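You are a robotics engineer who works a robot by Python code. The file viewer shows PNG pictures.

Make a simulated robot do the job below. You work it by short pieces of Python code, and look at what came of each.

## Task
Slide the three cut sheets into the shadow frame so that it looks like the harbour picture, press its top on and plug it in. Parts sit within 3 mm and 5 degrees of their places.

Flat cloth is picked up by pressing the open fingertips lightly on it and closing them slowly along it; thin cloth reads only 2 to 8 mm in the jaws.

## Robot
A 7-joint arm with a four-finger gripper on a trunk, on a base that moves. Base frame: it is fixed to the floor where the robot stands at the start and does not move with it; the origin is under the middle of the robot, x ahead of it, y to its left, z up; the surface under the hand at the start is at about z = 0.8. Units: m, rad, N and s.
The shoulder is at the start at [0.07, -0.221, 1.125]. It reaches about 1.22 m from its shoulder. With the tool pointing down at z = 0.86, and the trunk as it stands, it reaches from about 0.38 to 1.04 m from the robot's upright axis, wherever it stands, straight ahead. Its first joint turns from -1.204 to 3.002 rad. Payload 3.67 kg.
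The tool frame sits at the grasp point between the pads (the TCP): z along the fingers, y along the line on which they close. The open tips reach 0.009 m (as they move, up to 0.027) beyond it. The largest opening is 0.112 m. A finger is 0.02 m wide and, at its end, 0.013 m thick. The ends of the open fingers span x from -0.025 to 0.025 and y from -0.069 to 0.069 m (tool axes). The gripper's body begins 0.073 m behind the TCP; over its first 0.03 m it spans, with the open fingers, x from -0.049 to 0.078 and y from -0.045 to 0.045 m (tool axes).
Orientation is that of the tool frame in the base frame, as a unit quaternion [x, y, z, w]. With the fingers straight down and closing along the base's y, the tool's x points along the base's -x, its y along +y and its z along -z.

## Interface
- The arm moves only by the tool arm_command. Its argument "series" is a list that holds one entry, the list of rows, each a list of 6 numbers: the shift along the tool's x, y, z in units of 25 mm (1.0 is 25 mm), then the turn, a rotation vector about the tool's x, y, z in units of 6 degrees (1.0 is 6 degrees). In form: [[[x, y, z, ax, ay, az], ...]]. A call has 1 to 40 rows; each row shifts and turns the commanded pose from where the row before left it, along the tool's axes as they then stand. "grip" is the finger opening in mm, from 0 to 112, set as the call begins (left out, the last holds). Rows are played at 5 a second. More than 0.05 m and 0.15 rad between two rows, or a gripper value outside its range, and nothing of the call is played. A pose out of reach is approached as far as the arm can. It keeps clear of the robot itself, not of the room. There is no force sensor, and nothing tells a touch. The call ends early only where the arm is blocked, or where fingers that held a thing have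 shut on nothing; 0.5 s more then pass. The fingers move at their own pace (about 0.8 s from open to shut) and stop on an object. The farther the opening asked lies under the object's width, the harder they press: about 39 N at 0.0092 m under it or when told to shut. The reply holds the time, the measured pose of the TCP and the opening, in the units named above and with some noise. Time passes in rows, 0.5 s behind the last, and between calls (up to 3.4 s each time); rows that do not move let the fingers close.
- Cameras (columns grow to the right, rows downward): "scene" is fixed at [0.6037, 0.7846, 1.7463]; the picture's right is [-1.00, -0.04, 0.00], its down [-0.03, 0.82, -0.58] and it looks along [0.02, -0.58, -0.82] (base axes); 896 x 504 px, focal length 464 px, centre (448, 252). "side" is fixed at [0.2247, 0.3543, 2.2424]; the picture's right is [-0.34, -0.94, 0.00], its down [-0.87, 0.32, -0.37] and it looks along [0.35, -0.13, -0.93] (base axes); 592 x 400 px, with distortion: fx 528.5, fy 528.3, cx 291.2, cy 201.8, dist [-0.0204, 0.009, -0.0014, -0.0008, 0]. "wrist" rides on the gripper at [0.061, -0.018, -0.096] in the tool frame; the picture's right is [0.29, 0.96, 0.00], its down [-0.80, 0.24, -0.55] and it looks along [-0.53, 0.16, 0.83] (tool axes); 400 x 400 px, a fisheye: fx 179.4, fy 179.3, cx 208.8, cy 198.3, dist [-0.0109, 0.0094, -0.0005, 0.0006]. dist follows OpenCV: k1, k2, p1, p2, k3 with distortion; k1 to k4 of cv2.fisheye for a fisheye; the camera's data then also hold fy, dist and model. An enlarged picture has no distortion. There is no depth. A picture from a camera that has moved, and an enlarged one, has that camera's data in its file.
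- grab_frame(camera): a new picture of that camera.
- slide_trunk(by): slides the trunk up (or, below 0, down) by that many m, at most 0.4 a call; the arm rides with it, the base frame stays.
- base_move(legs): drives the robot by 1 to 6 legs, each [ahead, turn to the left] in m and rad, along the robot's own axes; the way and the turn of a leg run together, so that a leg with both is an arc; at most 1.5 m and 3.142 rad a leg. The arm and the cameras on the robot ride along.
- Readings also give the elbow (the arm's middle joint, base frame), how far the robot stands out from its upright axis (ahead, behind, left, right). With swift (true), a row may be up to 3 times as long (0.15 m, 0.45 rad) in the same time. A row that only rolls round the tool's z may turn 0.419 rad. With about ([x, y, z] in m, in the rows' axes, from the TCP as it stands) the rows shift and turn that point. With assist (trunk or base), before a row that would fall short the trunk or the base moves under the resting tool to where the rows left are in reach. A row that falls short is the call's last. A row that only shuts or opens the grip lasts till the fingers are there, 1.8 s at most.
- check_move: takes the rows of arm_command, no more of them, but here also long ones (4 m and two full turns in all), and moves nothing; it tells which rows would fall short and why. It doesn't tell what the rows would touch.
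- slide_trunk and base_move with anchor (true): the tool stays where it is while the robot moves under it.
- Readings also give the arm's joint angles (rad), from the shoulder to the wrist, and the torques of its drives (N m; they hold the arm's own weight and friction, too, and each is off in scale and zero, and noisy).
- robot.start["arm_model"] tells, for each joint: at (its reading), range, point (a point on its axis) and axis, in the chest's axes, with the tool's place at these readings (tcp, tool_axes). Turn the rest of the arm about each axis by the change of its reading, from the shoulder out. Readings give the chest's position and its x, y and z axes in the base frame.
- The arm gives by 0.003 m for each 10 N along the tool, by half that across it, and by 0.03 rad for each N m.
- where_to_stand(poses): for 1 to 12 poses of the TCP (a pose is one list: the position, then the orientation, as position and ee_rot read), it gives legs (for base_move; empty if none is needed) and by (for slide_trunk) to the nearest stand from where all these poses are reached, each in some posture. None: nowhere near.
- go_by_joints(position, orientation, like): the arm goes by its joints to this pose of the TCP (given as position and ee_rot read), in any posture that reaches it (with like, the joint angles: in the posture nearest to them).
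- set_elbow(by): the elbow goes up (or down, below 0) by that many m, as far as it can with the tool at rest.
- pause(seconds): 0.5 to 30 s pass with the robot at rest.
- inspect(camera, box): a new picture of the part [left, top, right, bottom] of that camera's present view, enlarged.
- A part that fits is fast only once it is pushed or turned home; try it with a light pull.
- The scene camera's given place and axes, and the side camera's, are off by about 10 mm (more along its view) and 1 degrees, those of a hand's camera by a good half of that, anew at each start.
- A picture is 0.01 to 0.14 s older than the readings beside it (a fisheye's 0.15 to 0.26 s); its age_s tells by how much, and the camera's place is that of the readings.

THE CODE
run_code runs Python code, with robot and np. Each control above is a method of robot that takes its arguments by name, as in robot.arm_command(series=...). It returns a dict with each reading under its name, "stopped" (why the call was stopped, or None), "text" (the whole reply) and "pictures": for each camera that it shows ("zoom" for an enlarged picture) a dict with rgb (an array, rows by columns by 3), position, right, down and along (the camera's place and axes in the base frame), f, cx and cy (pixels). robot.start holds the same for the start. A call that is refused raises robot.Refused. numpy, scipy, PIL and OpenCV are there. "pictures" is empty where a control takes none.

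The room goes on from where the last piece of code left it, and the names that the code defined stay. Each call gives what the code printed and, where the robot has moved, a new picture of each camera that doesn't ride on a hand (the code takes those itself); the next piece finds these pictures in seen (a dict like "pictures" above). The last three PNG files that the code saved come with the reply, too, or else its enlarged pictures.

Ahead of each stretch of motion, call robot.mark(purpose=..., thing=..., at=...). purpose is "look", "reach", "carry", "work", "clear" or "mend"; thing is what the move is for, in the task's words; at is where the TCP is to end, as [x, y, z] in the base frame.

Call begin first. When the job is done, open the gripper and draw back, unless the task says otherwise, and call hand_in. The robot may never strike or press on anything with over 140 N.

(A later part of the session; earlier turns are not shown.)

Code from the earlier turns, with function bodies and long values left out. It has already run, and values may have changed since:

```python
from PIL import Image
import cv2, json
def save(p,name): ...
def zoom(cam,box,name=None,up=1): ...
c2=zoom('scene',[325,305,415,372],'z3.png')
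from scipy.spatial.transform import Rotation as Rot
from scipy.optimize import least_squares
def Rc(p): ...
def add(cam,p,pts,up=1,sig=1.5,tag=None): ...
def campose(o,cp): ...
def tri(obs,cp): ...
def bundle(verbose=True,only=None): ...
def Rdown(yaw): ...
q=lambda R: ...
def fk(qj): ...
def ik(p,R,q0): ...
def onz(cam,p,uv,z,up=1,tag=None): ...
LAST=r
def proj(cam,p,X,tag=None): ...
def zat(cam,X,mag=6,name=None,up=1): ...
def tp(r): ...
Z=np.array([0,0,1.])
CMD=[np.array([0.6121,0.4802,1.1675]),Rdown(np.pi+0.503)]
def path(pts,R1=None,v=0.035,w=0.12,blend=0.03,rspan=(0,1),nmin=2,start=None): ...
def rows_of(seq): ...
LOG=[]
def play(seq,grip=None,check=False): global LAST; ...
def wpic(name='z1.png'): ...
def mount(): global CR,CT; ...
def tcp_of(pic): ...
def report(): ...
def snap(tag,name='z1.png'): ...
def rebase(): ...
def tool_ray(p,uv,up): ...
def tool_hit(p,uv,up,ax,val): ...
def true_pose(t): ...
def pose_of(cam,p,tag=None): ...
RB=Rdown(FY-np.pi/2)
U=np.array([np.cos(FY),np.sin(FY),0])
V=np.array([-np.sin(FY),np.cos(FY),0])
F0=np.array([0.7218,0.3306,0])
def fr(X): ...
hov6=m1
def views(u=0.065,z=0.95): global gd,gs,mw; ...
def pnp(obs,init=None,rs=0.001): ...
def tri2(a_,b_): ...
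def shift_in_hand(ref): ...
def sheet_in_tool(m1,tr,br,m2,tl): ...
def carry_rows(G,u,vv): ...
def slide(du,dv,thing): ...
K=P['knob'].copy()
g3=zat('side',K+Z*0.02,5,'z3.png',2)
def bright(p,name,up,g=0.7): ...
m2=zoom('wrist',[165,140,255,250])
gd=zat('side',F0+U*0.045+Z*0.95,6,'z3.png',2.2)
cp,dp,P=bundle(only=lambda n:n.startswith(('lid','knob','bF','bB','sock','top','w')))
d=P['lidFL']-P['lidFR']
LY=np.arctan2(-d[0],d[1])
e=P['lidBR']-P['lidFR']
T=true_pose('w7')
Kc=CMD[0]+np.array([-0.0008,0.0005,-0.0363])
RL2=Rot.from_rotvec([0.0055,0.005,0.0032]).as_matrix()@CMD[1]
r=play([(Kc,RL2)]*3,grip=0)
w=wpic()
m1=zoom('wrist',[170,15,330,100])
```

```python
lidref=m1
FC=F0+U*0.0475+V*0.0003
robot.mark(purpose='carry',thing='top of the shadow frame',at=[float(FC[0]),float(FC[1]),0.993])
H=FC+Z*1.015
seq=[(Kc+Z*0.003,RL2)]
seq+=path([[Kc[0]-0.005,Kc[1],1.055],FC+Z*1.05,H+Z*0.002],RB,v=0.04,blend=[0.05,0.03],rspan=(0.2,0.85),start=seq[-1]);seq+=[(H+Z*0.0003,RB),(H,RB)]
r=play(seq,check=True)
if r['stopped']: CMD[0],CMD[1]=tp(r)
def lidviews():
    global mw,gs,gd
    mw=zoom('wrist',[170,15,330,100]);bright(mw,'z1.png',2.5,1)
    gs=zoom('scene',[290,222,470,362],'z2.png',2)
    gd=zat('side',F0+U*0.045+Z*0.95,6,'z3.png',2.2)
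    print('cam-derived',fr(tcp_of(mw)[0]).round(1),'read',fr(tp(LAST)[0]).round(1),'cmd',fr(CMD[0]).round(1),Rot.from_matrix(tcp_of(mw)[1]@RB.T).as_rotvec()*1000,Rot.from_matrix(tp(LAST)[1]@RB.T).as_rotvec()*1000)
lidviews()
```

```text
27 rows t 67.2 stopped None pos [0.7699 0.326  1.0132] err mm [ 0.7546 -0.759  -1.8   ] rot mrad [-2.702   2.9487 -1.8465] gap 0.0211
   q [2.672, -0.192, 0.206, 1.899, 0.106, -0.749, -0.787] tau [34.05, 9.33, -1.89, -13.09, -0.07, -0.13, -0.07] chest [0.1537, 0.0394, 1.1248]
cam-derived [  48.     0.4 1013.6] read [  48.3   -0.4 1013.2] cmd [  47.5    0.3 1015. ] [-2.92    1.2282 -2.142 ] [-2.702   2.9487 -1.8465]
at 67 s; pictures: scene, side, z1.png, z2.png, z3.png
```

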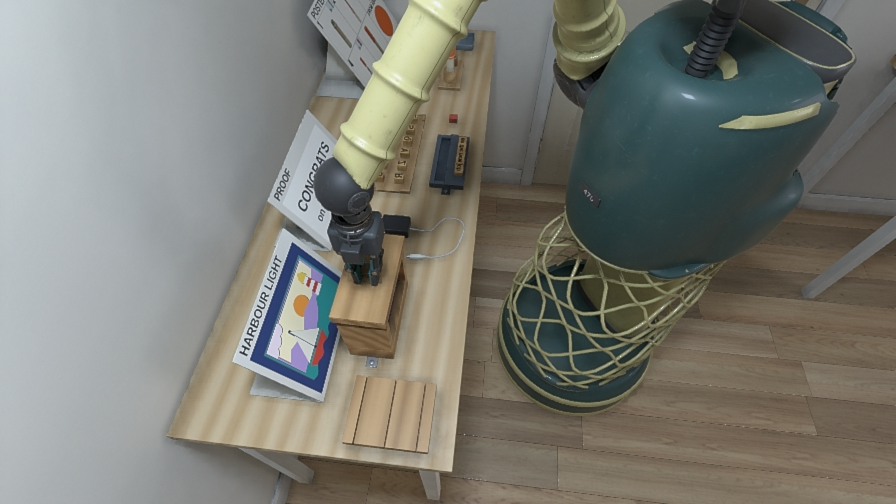

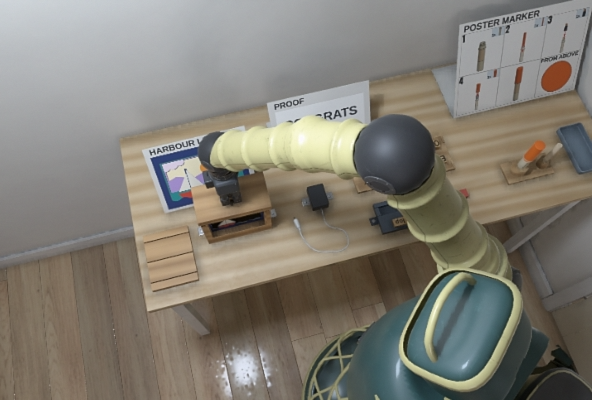

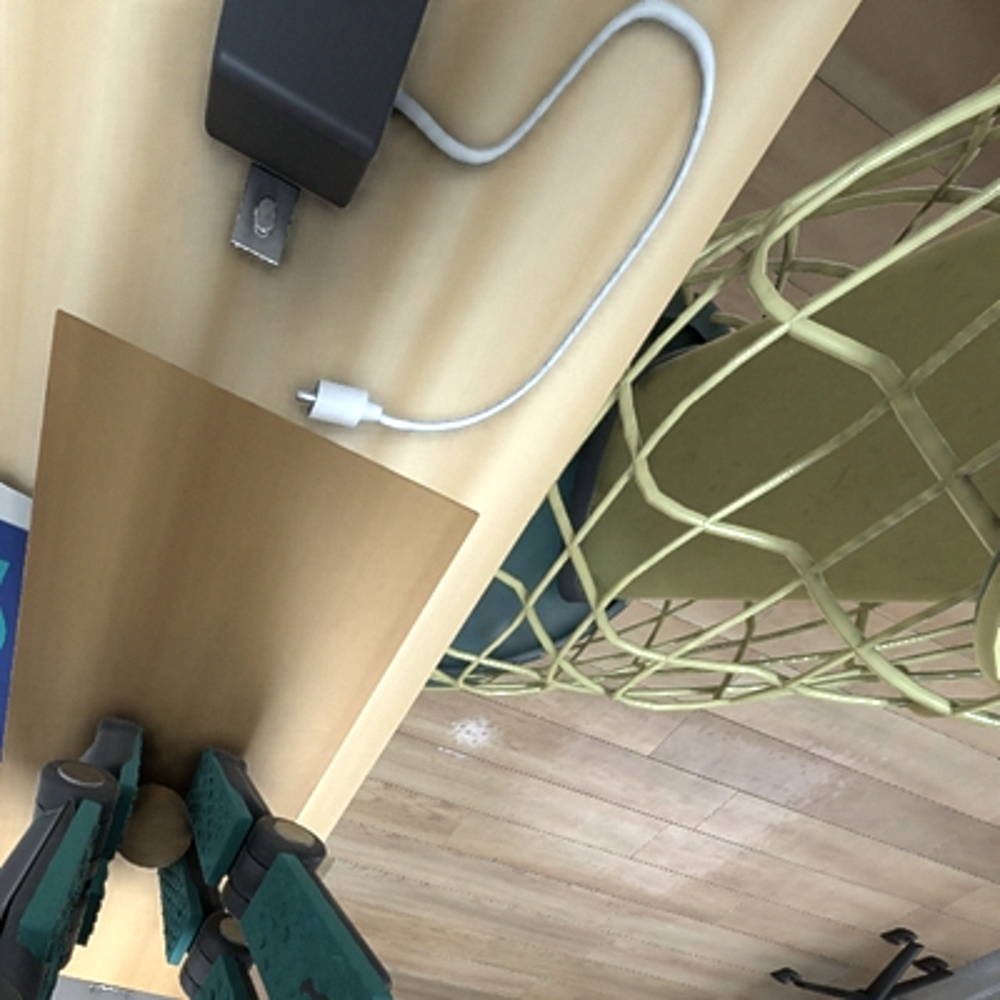

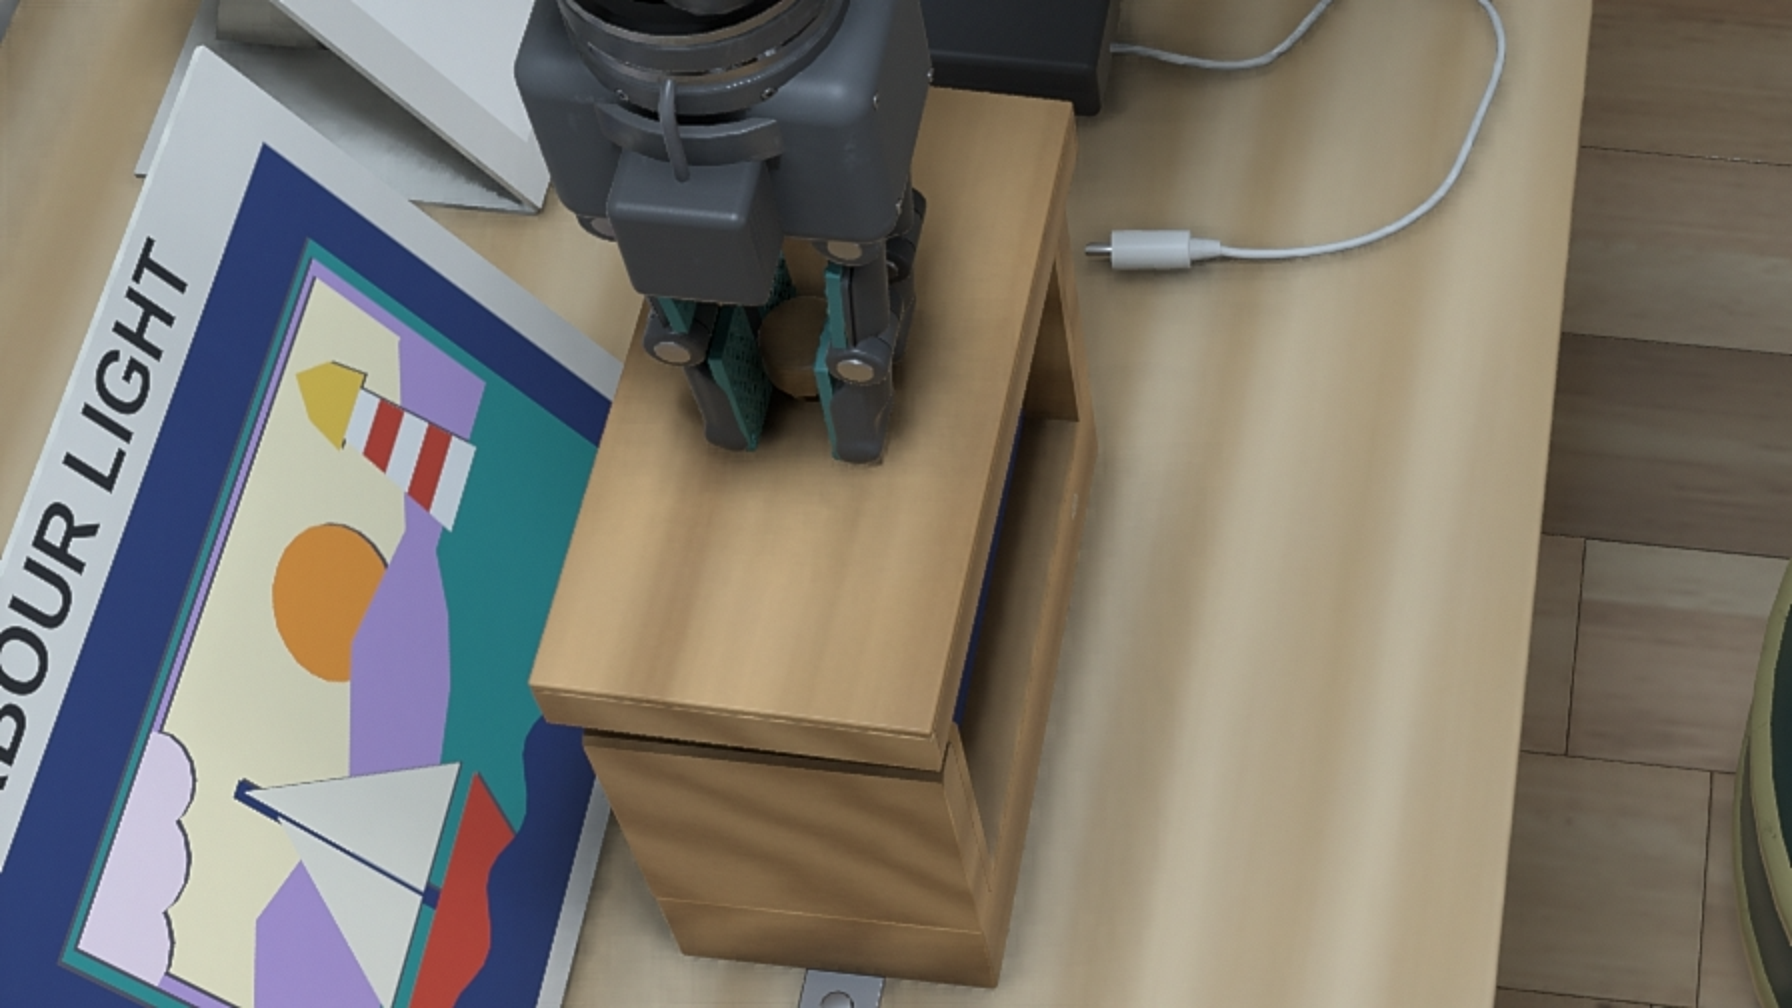

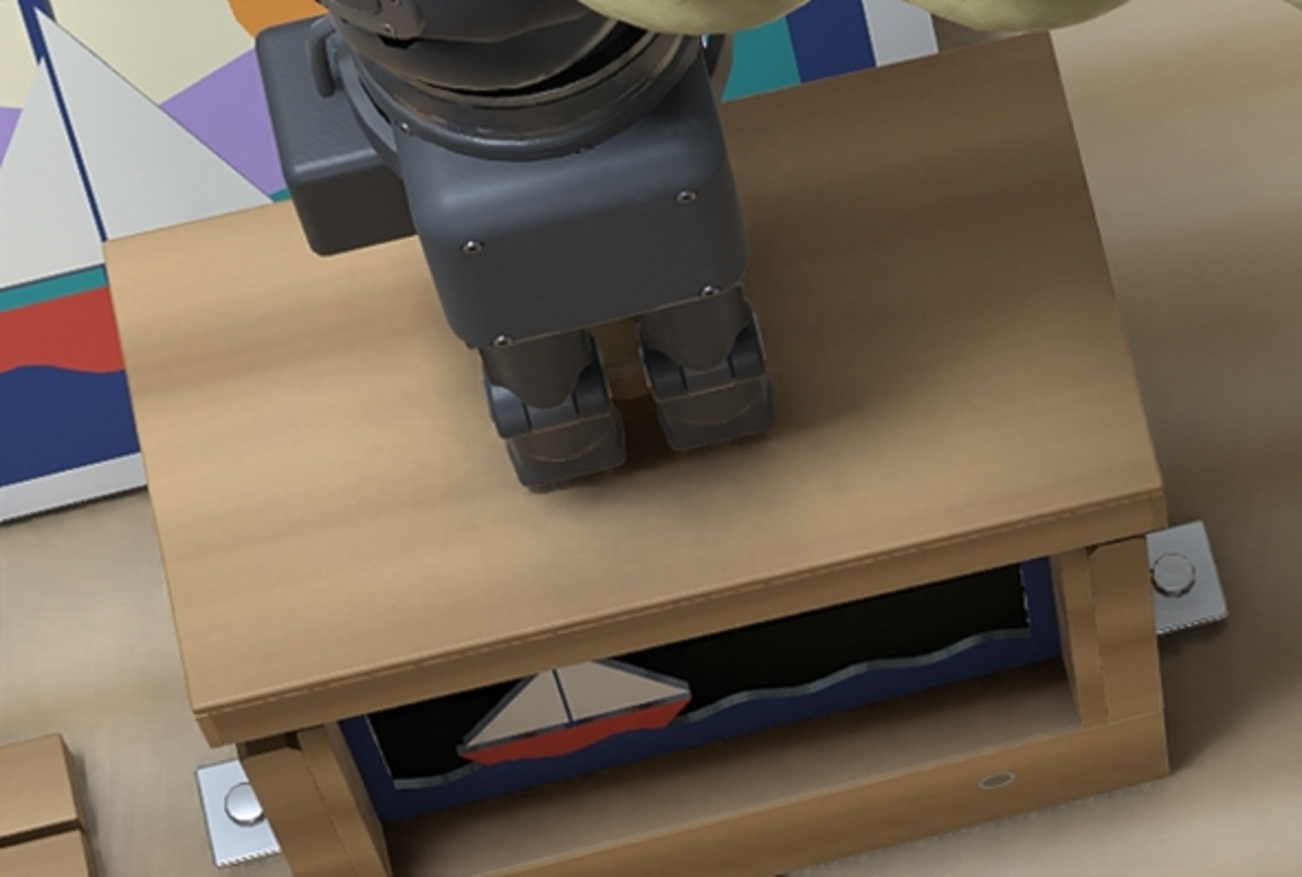

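```python
RF=np.array([U,V,Z]).T
LM=dict(BL=(50.9,96.4,0),FL=(-50.9,96.4,0),FR=(-50.9,-96.4,0),BR=(50.9,-96.4,0));LM.update({k+'b':(v[0],v[1],-21.6) for k,v in list(LM.items())})
def fit_lid(obs):
    def f(x):
        R=RF@Rot.from_rotvec(x[3:6]).as_matrix();c=F0+RF@x[:3];r=[]
        for cam,pic,pts,up in obs:
            for n,uv in pts.items(): r+=list(proj(cam,pic,c+R@(np.array(LM[n])/1000*(1+np.array([x[6],x[7],0]))))[0]-np.array(uv)/up)
        return np.r_[r,x[6:]/0.003]
    s=least_squares(f,[0.047,0,0.98,0,0,0,0,0],x_scale=0.001)
    print('lid top centre (u,v,z mm)',s.x[:3]*1000,'rot mrad',s.x[3:6]*1000,'scale',s.x[6:],'rms',np.sqrt(np.mean(s.fun**2)));return s.x
x=fit_lid([('scene',gs,dict(BL=(529,684),FL=(935,734),FR=(1072,101),BLb=(548,723),FLb=(942,771)),2),('side',gd,dict(BL=(104,241),FL=(193,712),FR=(1162,487),BR=(1050,31),FLb=(208,747),FRb=(1167,526)),2.2)])
for n in ['bBL','bFL','bFR','btFR','topFLin','topFRin','wL','wR','sock']: print(n,fr(P[n]).round(1))
for uv in [(58,308),(479,513)]: print(tool_hit(mw,uv,2.5,2,0.030)*1000)
```

```text
lid top centre (u,v,z mm) [ 47.7815  -0.2634 983.7569] rot mrad [ -8.7537  -1.8221 -16.9517] scale [0.0018 0.0022] rms 0.7736321112916108
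bBL [ 94.2  93.6 799.6]
bFL [  0.6  92.9 799.7]
bFR [  0.8 -92.1 799.6]
btFR [  0.7 -92.  844.4]
topFLin [  0.6  82.4 945.7]
topFRin [  0.9 -82.6 945.7]
wL [ 92.5  81.  946.1]
wR [ 92.7 -79.8 946.2]
sock [  0.2 -54.4 826.9]
[ 97.3513 -49.6433  30.    ]
[95.7137 52.4019 30.    ]
at 67 s; pictures: none, as the robot has not moved
```

```python
R1=Rot.from_rotvec(RF@np.array([0.0075,0.0015,0.0185])).as_matrix()@CMD[1]
H2=CMD[0]+V*0.0003-Z*0.014
seq=path([H2],R1,v=0.007,rspan=(0,0.7));seq.append(seq[-1])
r=play(seq)
lidviews()
```

```text
5 rows t 68.3 stopped None pos [0.7703 0.3266 0.9995] err mm [ 1.1285 -0.4578 -1.5   ] rot mrad [-0.3839  3.081   0.9118] gap 0.0211
   q [2.651, -0.185, 0.209, 1.904, 0.101, -0.721, -0.801] tau [34.42, 9.63, -1.27, -12.08, 0.03, -0.15, -0.02] chest [0.1539, 0.0389, 1.1255]
cam-derived [  48.9    1.3 1001.2] read [ 48.7   0.2 999.5] cmd [  47.5    0.6 1001. ] [ 5.0127  2.5893 15.8146] [ 7.2464  3.9285 19.3999]
at 68 s; pictures: scene, side, z1.png, z2.png, z3.png
```

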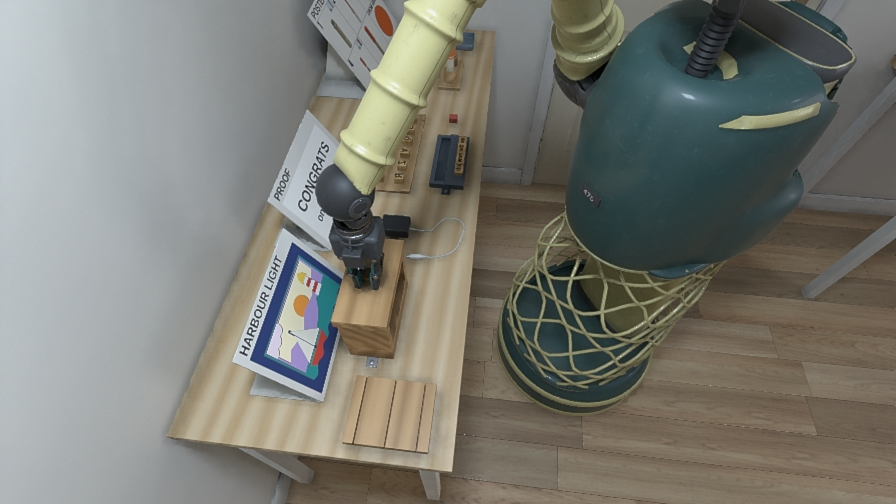

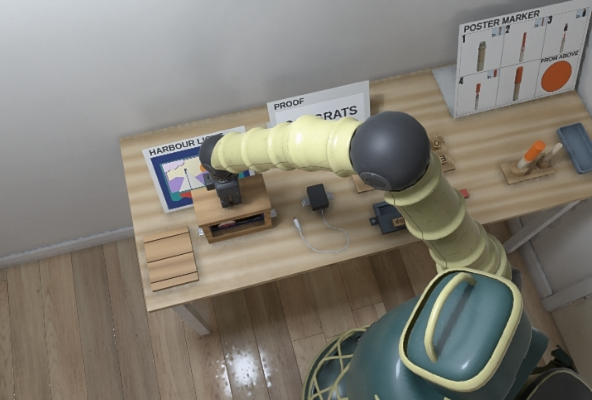

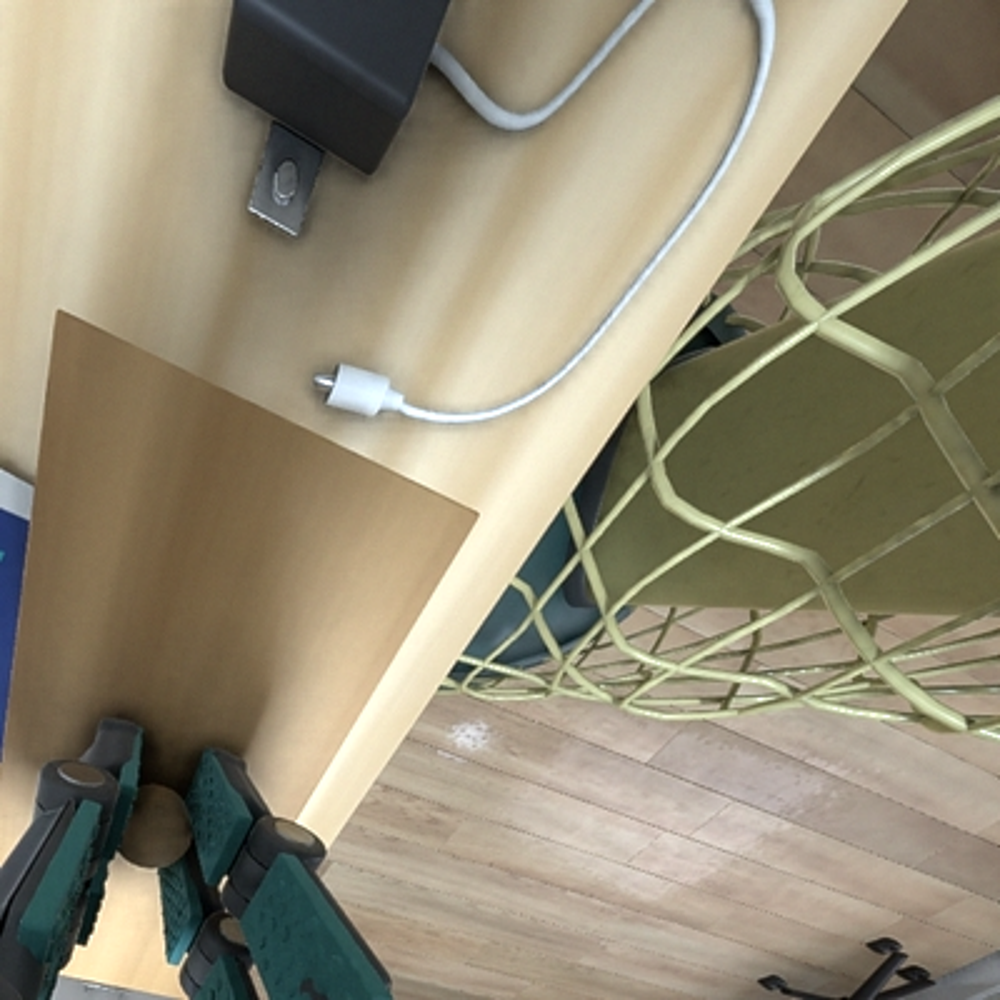

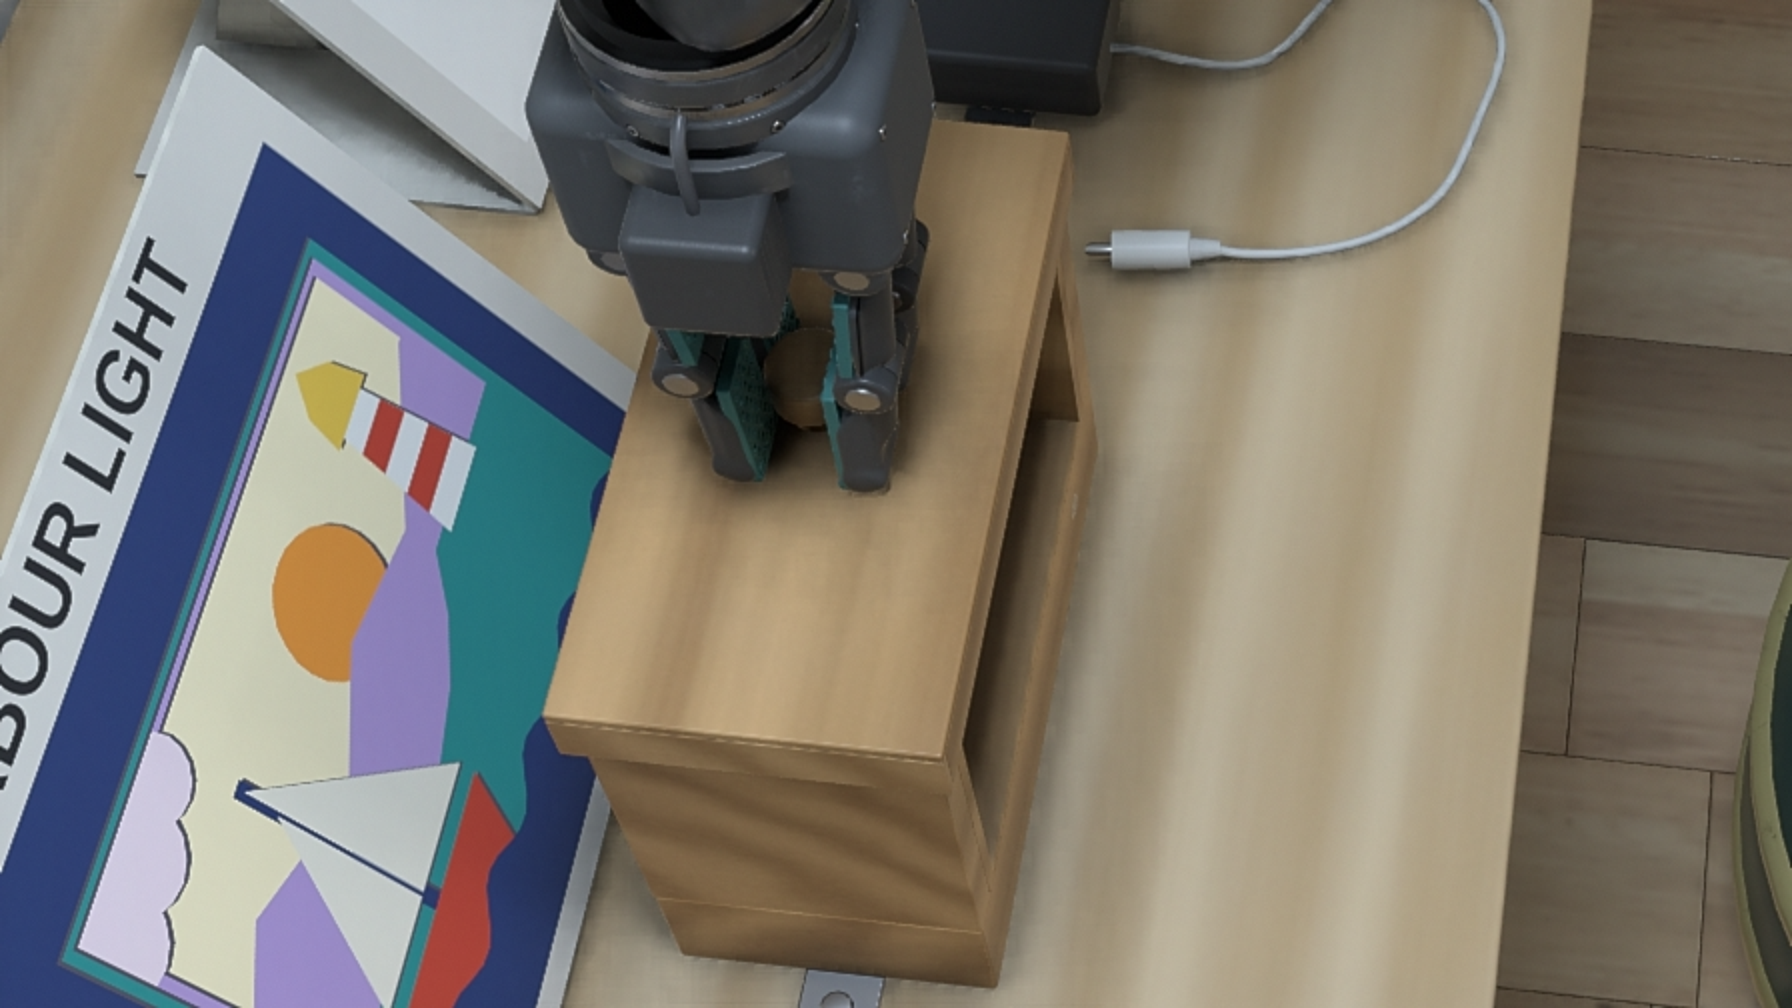

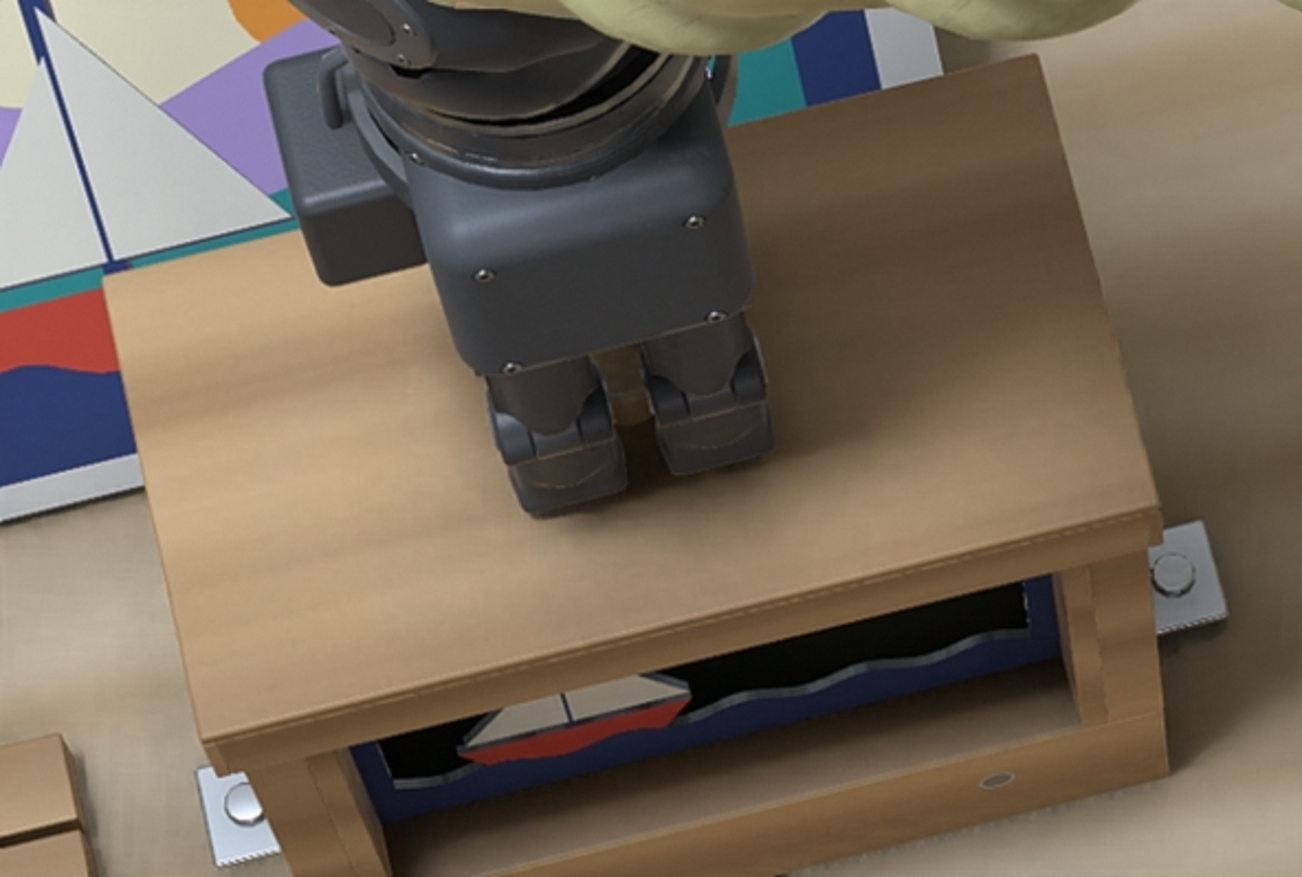

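```python
x=fit_lid([('scene',gs,dict(BL=(543,715),FL=(945,757),FR=(1068,133),BLb=(562,753)),2),('side',gd,dict(BL=(102,277),FL=(201,742),FR=(1158,505),BR=(1038,54),FLb=(216,777),FRb=(1163,543)),2.2)])
# frame's outline at the rim, from earlier pictures
print('back right outer',fr(onz('wrist',hov6,(251,461),0.9435,3,'w6')),'front right outer',fr(onz('wrist',hov6,(1153,821),0.9435,3,'w6')))
print('back left outer',fr(onz('scene',c2,(196,153),0.9435)),'front left outer',fr(onz('scene',c2,(571,194),0.9435)))
```

```text
lid top centre (u,v,z mm) [ 48.0144   1.3934 970.6802] rot mrad [ 3.5464 -4.2584  3.3774] scale [0.0008 0.0016] rms 0.5007641895003972
back right outer [ 95.8601 -92.4536 943.5   ] front right outer [  0.7655 -92.7805 943.5   ]
back left outer [ 95.6739  92.8253 943.5   ] front left outer [  0.8881  93.0692 943.5   ]
at 68 s; pictures: none, as the robot has not moved
```

```python
R2=Rot.from_rotvec(RF@np.array([-0.003,0.003,-0.002])).as_matrix()@CMD[1]
H3=CMD[0]-V*0.0011+U*0.0001
robot.mark(purpose='work',thing='top of the shadow frame',at=[float(H3[0]),float(H3[1]),0.991])
seq=[(H3-Z*d,R2) for d in (0.0005,0.002,0.004,0.006,0.008,0.010,0.012,0.013,0.013)]
r=play(seq)
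lidviews()
```

```text
9 rows t 70.2 stopped None pos [0.7694 0.3273 0.9938] err mm [0.2247 1.3467 5.8   ] rot mrad [ 2.2433 -2.9817 -1.3875] gap 0.0211
   q [2.641, -0.183, 0.209, 1.906, 0.098, -0.707, -0.801] tau [25.99, 7.75, -1.66, -7.86, -0.19, 0.1, -0.08] chest [0.1539, 0.0392, 1.125]
cam-derived [ 47.5  -0.4 994.2] read [ 47.7   0.9 993.8] cmd [ 47.6  -0.5 988. ] [ 7.8118  3.9967 17.5446] [ 7.1275  1.1047 15.1109]
at 70 s; pictures: scene, side, z1.png, z2.png, z3.png
```

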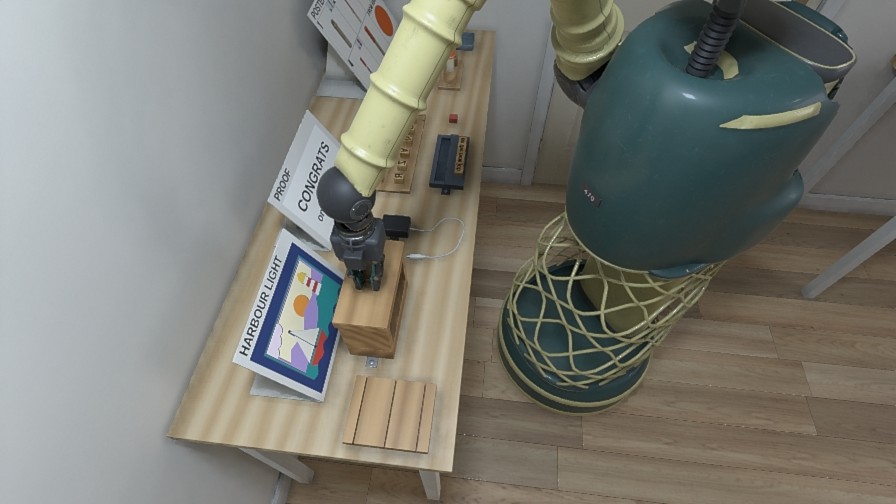

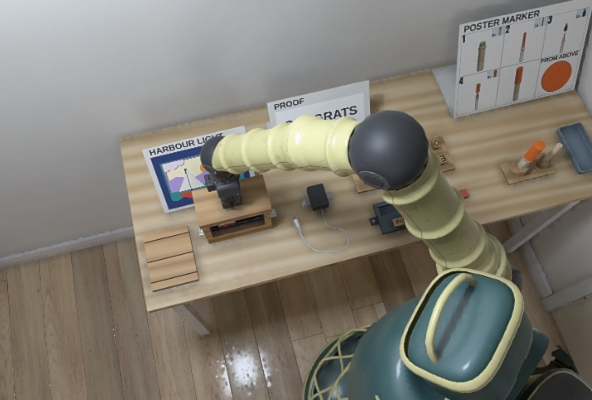

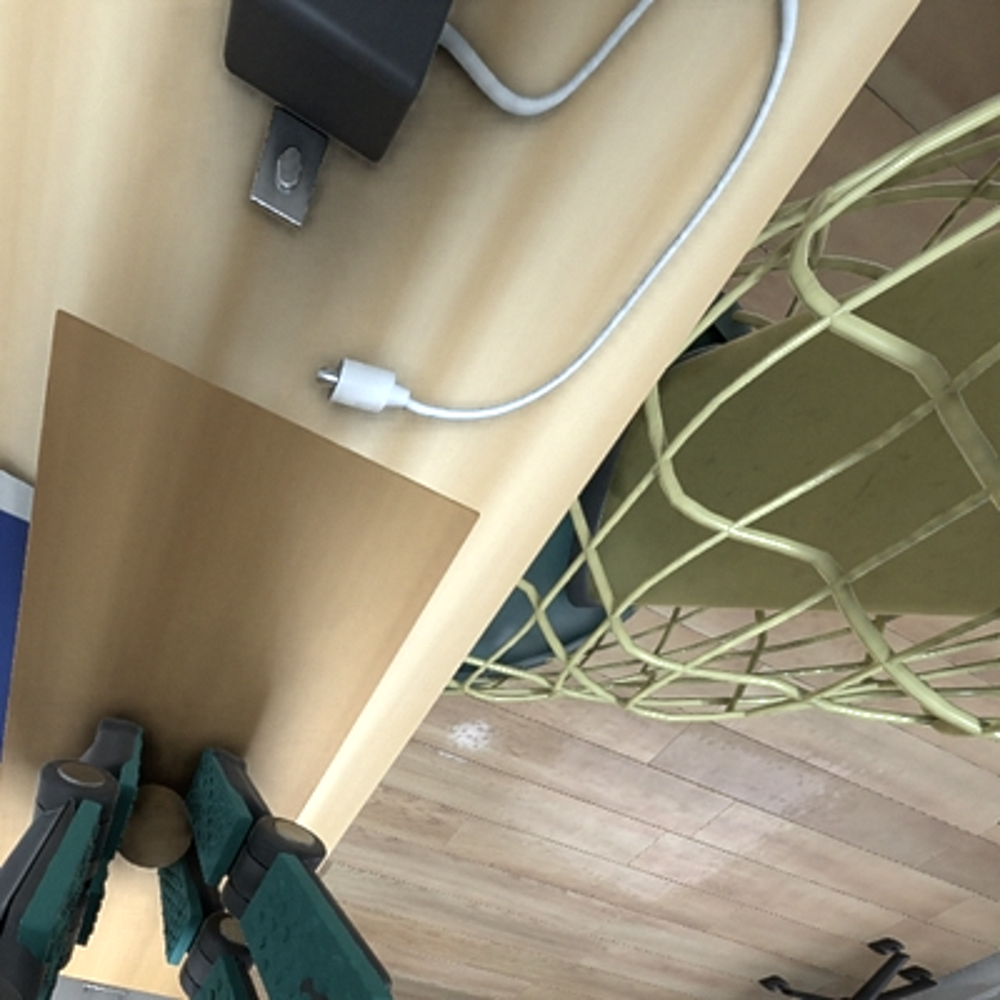

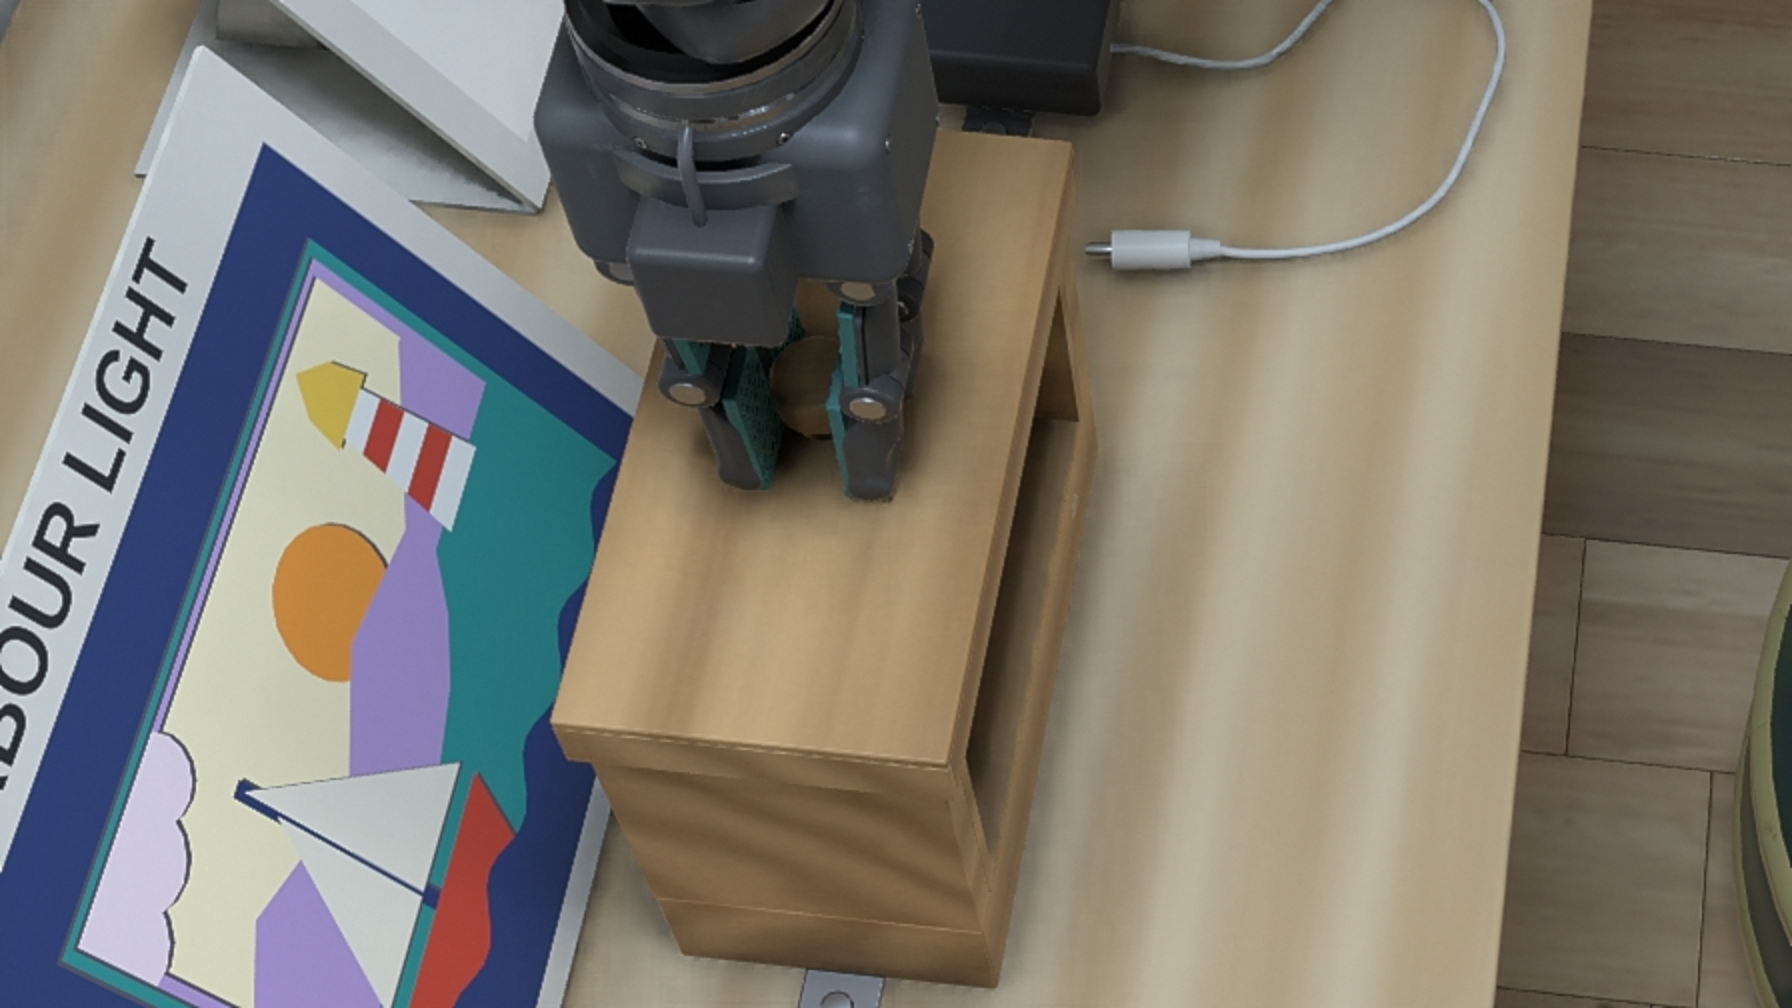

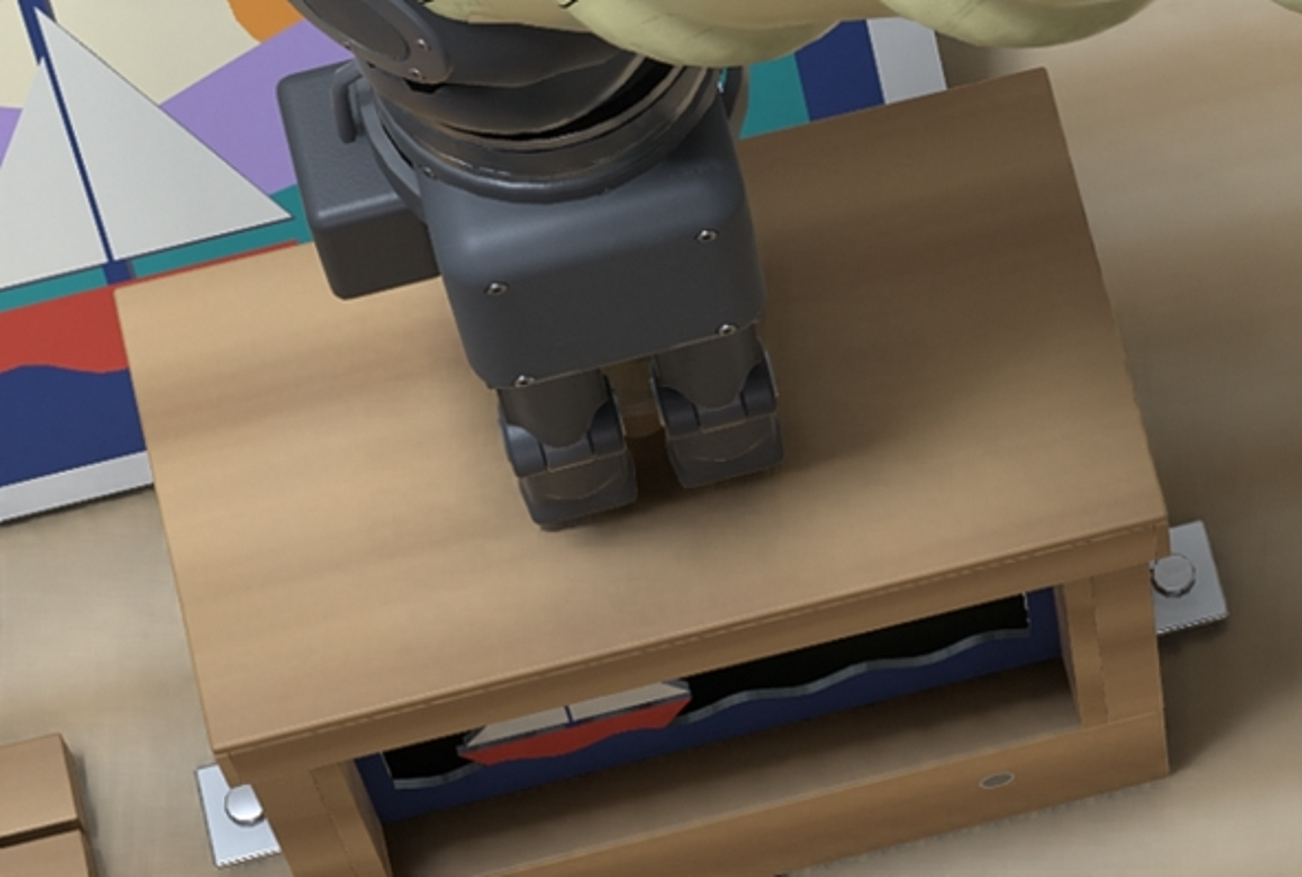

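```python
x=fit_lid([('scene',gs,dict(BL=(551,722),FL=(949,765),FR=(1072,143),BLb=(569,759)),2),('side',gd,dict(BL=(114,290),FL=(212,753),FR=(1166,517),BR=(1045,67),FLb=(227,787),FRb=(1171,555)),2.2)])
def force(rr,r0):
    qj=np.array(rr['joint angles']);ch=np.array(rr['chest axes']).T
    J=np.array([(fk(qj+1e-4*e)[0]-fk(qj)[0])/1e-4 for e in np.eye(7)])
    wgt=np.array([1,1,1.5,1.5,5,5,5])
    return ch@np.linalg.lstsq(J*wgt[:,None],(np.array(rr['joint torques'])-np.array(r0['joint torques']))*wgt,rcond=None)[0]
free=LOG[-2][2];print('force by hand',force(LAST,free))
def lidshift(g0,g1,box=(40,190,130,290)):
    out=[]
    for (x0,y0,x1,y1) in [(75,325,125,345),(455,20,490,50),(510,215,535,245)]:
        A=cv2.cvtColor(g0['rgb'],cv2.COLOR_RGB2GRAY);B=cv2.cvtColor(g1['rgb'],cv2.COLOR_RGB2GRAY)
    for (x0,y0,x1,y1) in [(215,100,345,200),(70,290,100,344),(465,25,495,70)]:
        m=12;t=cv2.resize(A[y0:y1,x0:x1],None,fx=5,fy=5,interpolation=cv2.INTER_CUBIC);s=cv2.resize(B[y0-m:y1+m,x0-m:x1+m],None,fx=5,fy=5,interpolation=cv2.INTER_CUBIC)
        _,v,_,l=cv2.minMaxLoc(cv2.matchTemplate(s,t,cv2.TM_CCOEFF_NORMED));out.append((round(l[0]/5-m,1),round(l[1]/5-m,1),round(v,2)))
    return out
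gd0=gd
Hp=CMD[0].copy()
r=play([(Hp-Z*d,R2) for d in (0.002,0.004,0.005,0.005)])
gd1=zat('side',F0+U*0.045+Z*0.95,6,'z3.png',2.2)
print('force',force(LAST,free),'px shifts (0.9 px per mm down)',lidshift(gd0,gd1))
```

```text
lid top centre (u,v,z mm) [ 47.7082   0.2131 964.2083] rot mrad [ 1.0941 -7.0013  2.1841] scale [0.0004 0.002 ] rms 0.4310675156858736
force by hand [  1.7249  -0.2099 -14.1303]
4 rows t 71.1 stopped None pos [0.7698 0.3266 0.9917] err mm [0.6247 0.6467 8.7   ] rot mrad [ 6.4294 -4.5487  0.0636] gap 0.0211
   q [2.639, -0.182, 0.209, 1.909, 0.098, -0.698, -0.801] tau [20.39, 6.5, -2.76, -3.33, -0.52, -0.18, -0.08] chest [0.1534, 0.0391, 1.125]
force [  2.1538  -2.8973 -23.8132] px shifts (0.9 px per mm down) [(0.6, 2.0, 0.98), (-0.6, 0.8, 0.98), (-0.8, 1.2, 1.0)]
at 71 s; pictures: scene, side, z3.png
```

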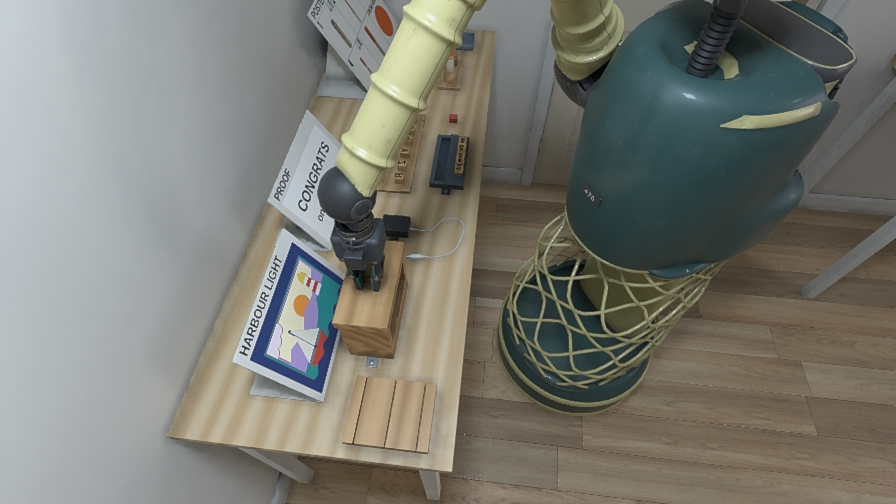

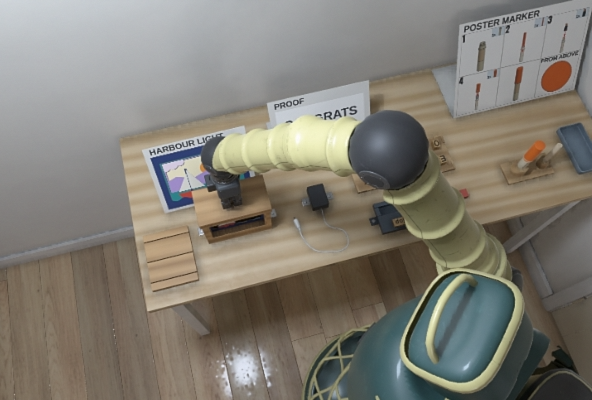

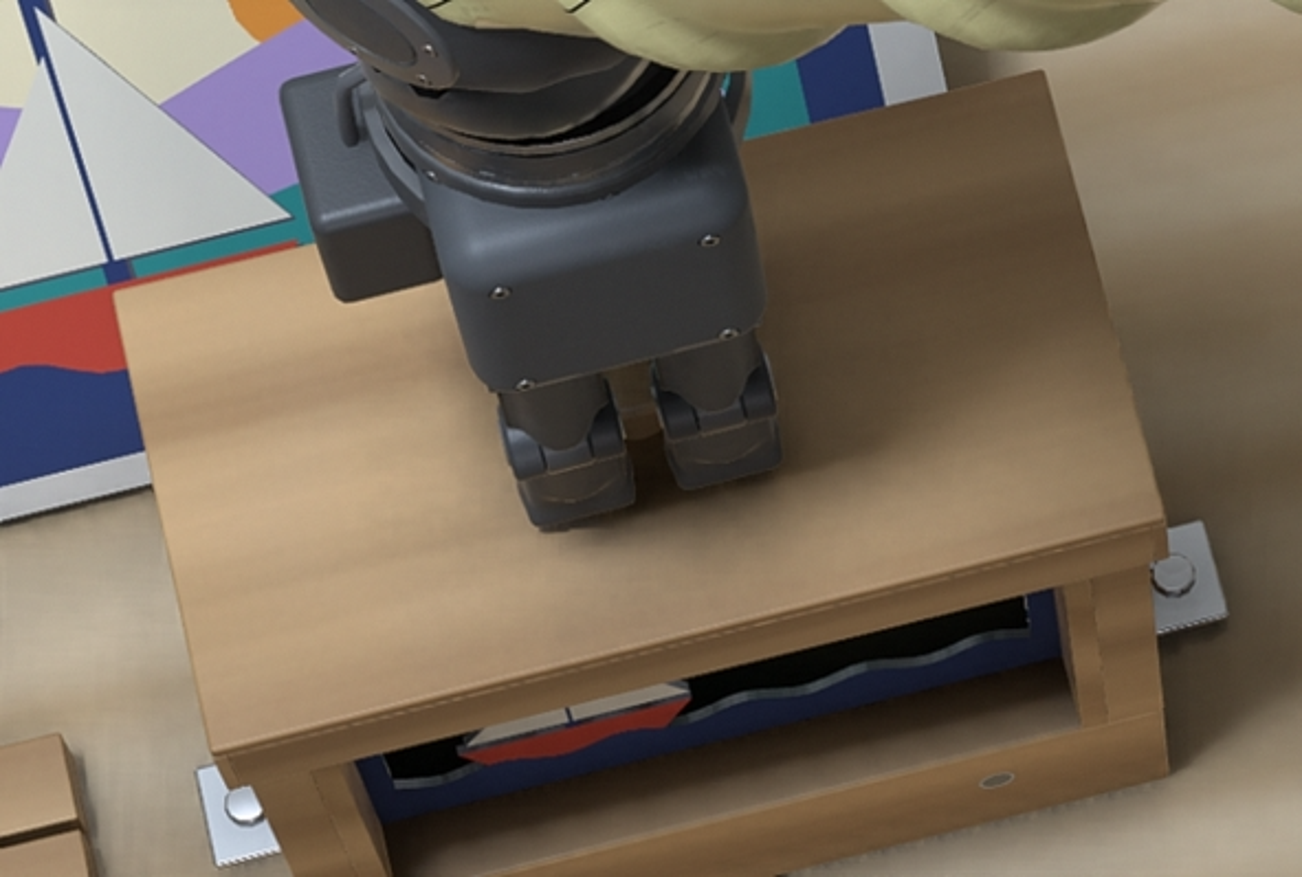

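```python
r=play([(Hp-Z*d,R2) for d in (0.007,0.009,0.0095,0.0095)])
gd2=zat('side',F0+U*0.045+Z*0.95,6,'z3.png',2.2)
print('force',force(LAST,free),'px shifts',lidshift(gd1,gd2))
```

```text
4 rows t 72.0 stopped None pos [0.7699 0.3267 0.9913] err mm [ 0.7247  0.7467 12.8   ] rot mrad [ 0.7797 -4.3452 -1.3878] gap 0.0211
   q [2.637, -0.187, 0.208, 1.904, 0.096, -0.703, -0.798] tau [14.3, 5.19, -2.08, -1.03, -0.56, -0.02, -0.03] chest [0.1524, 0.0387, 1.1248]
force [  2.7585  -2.0319 -33.2413] px shifts [(-1.4, 1.0, 0.98), (0.0, 0.0, 0.99), (0.2, 1.0, 0.97)]
at 72 s; pictures: scene, side, z3.png
```

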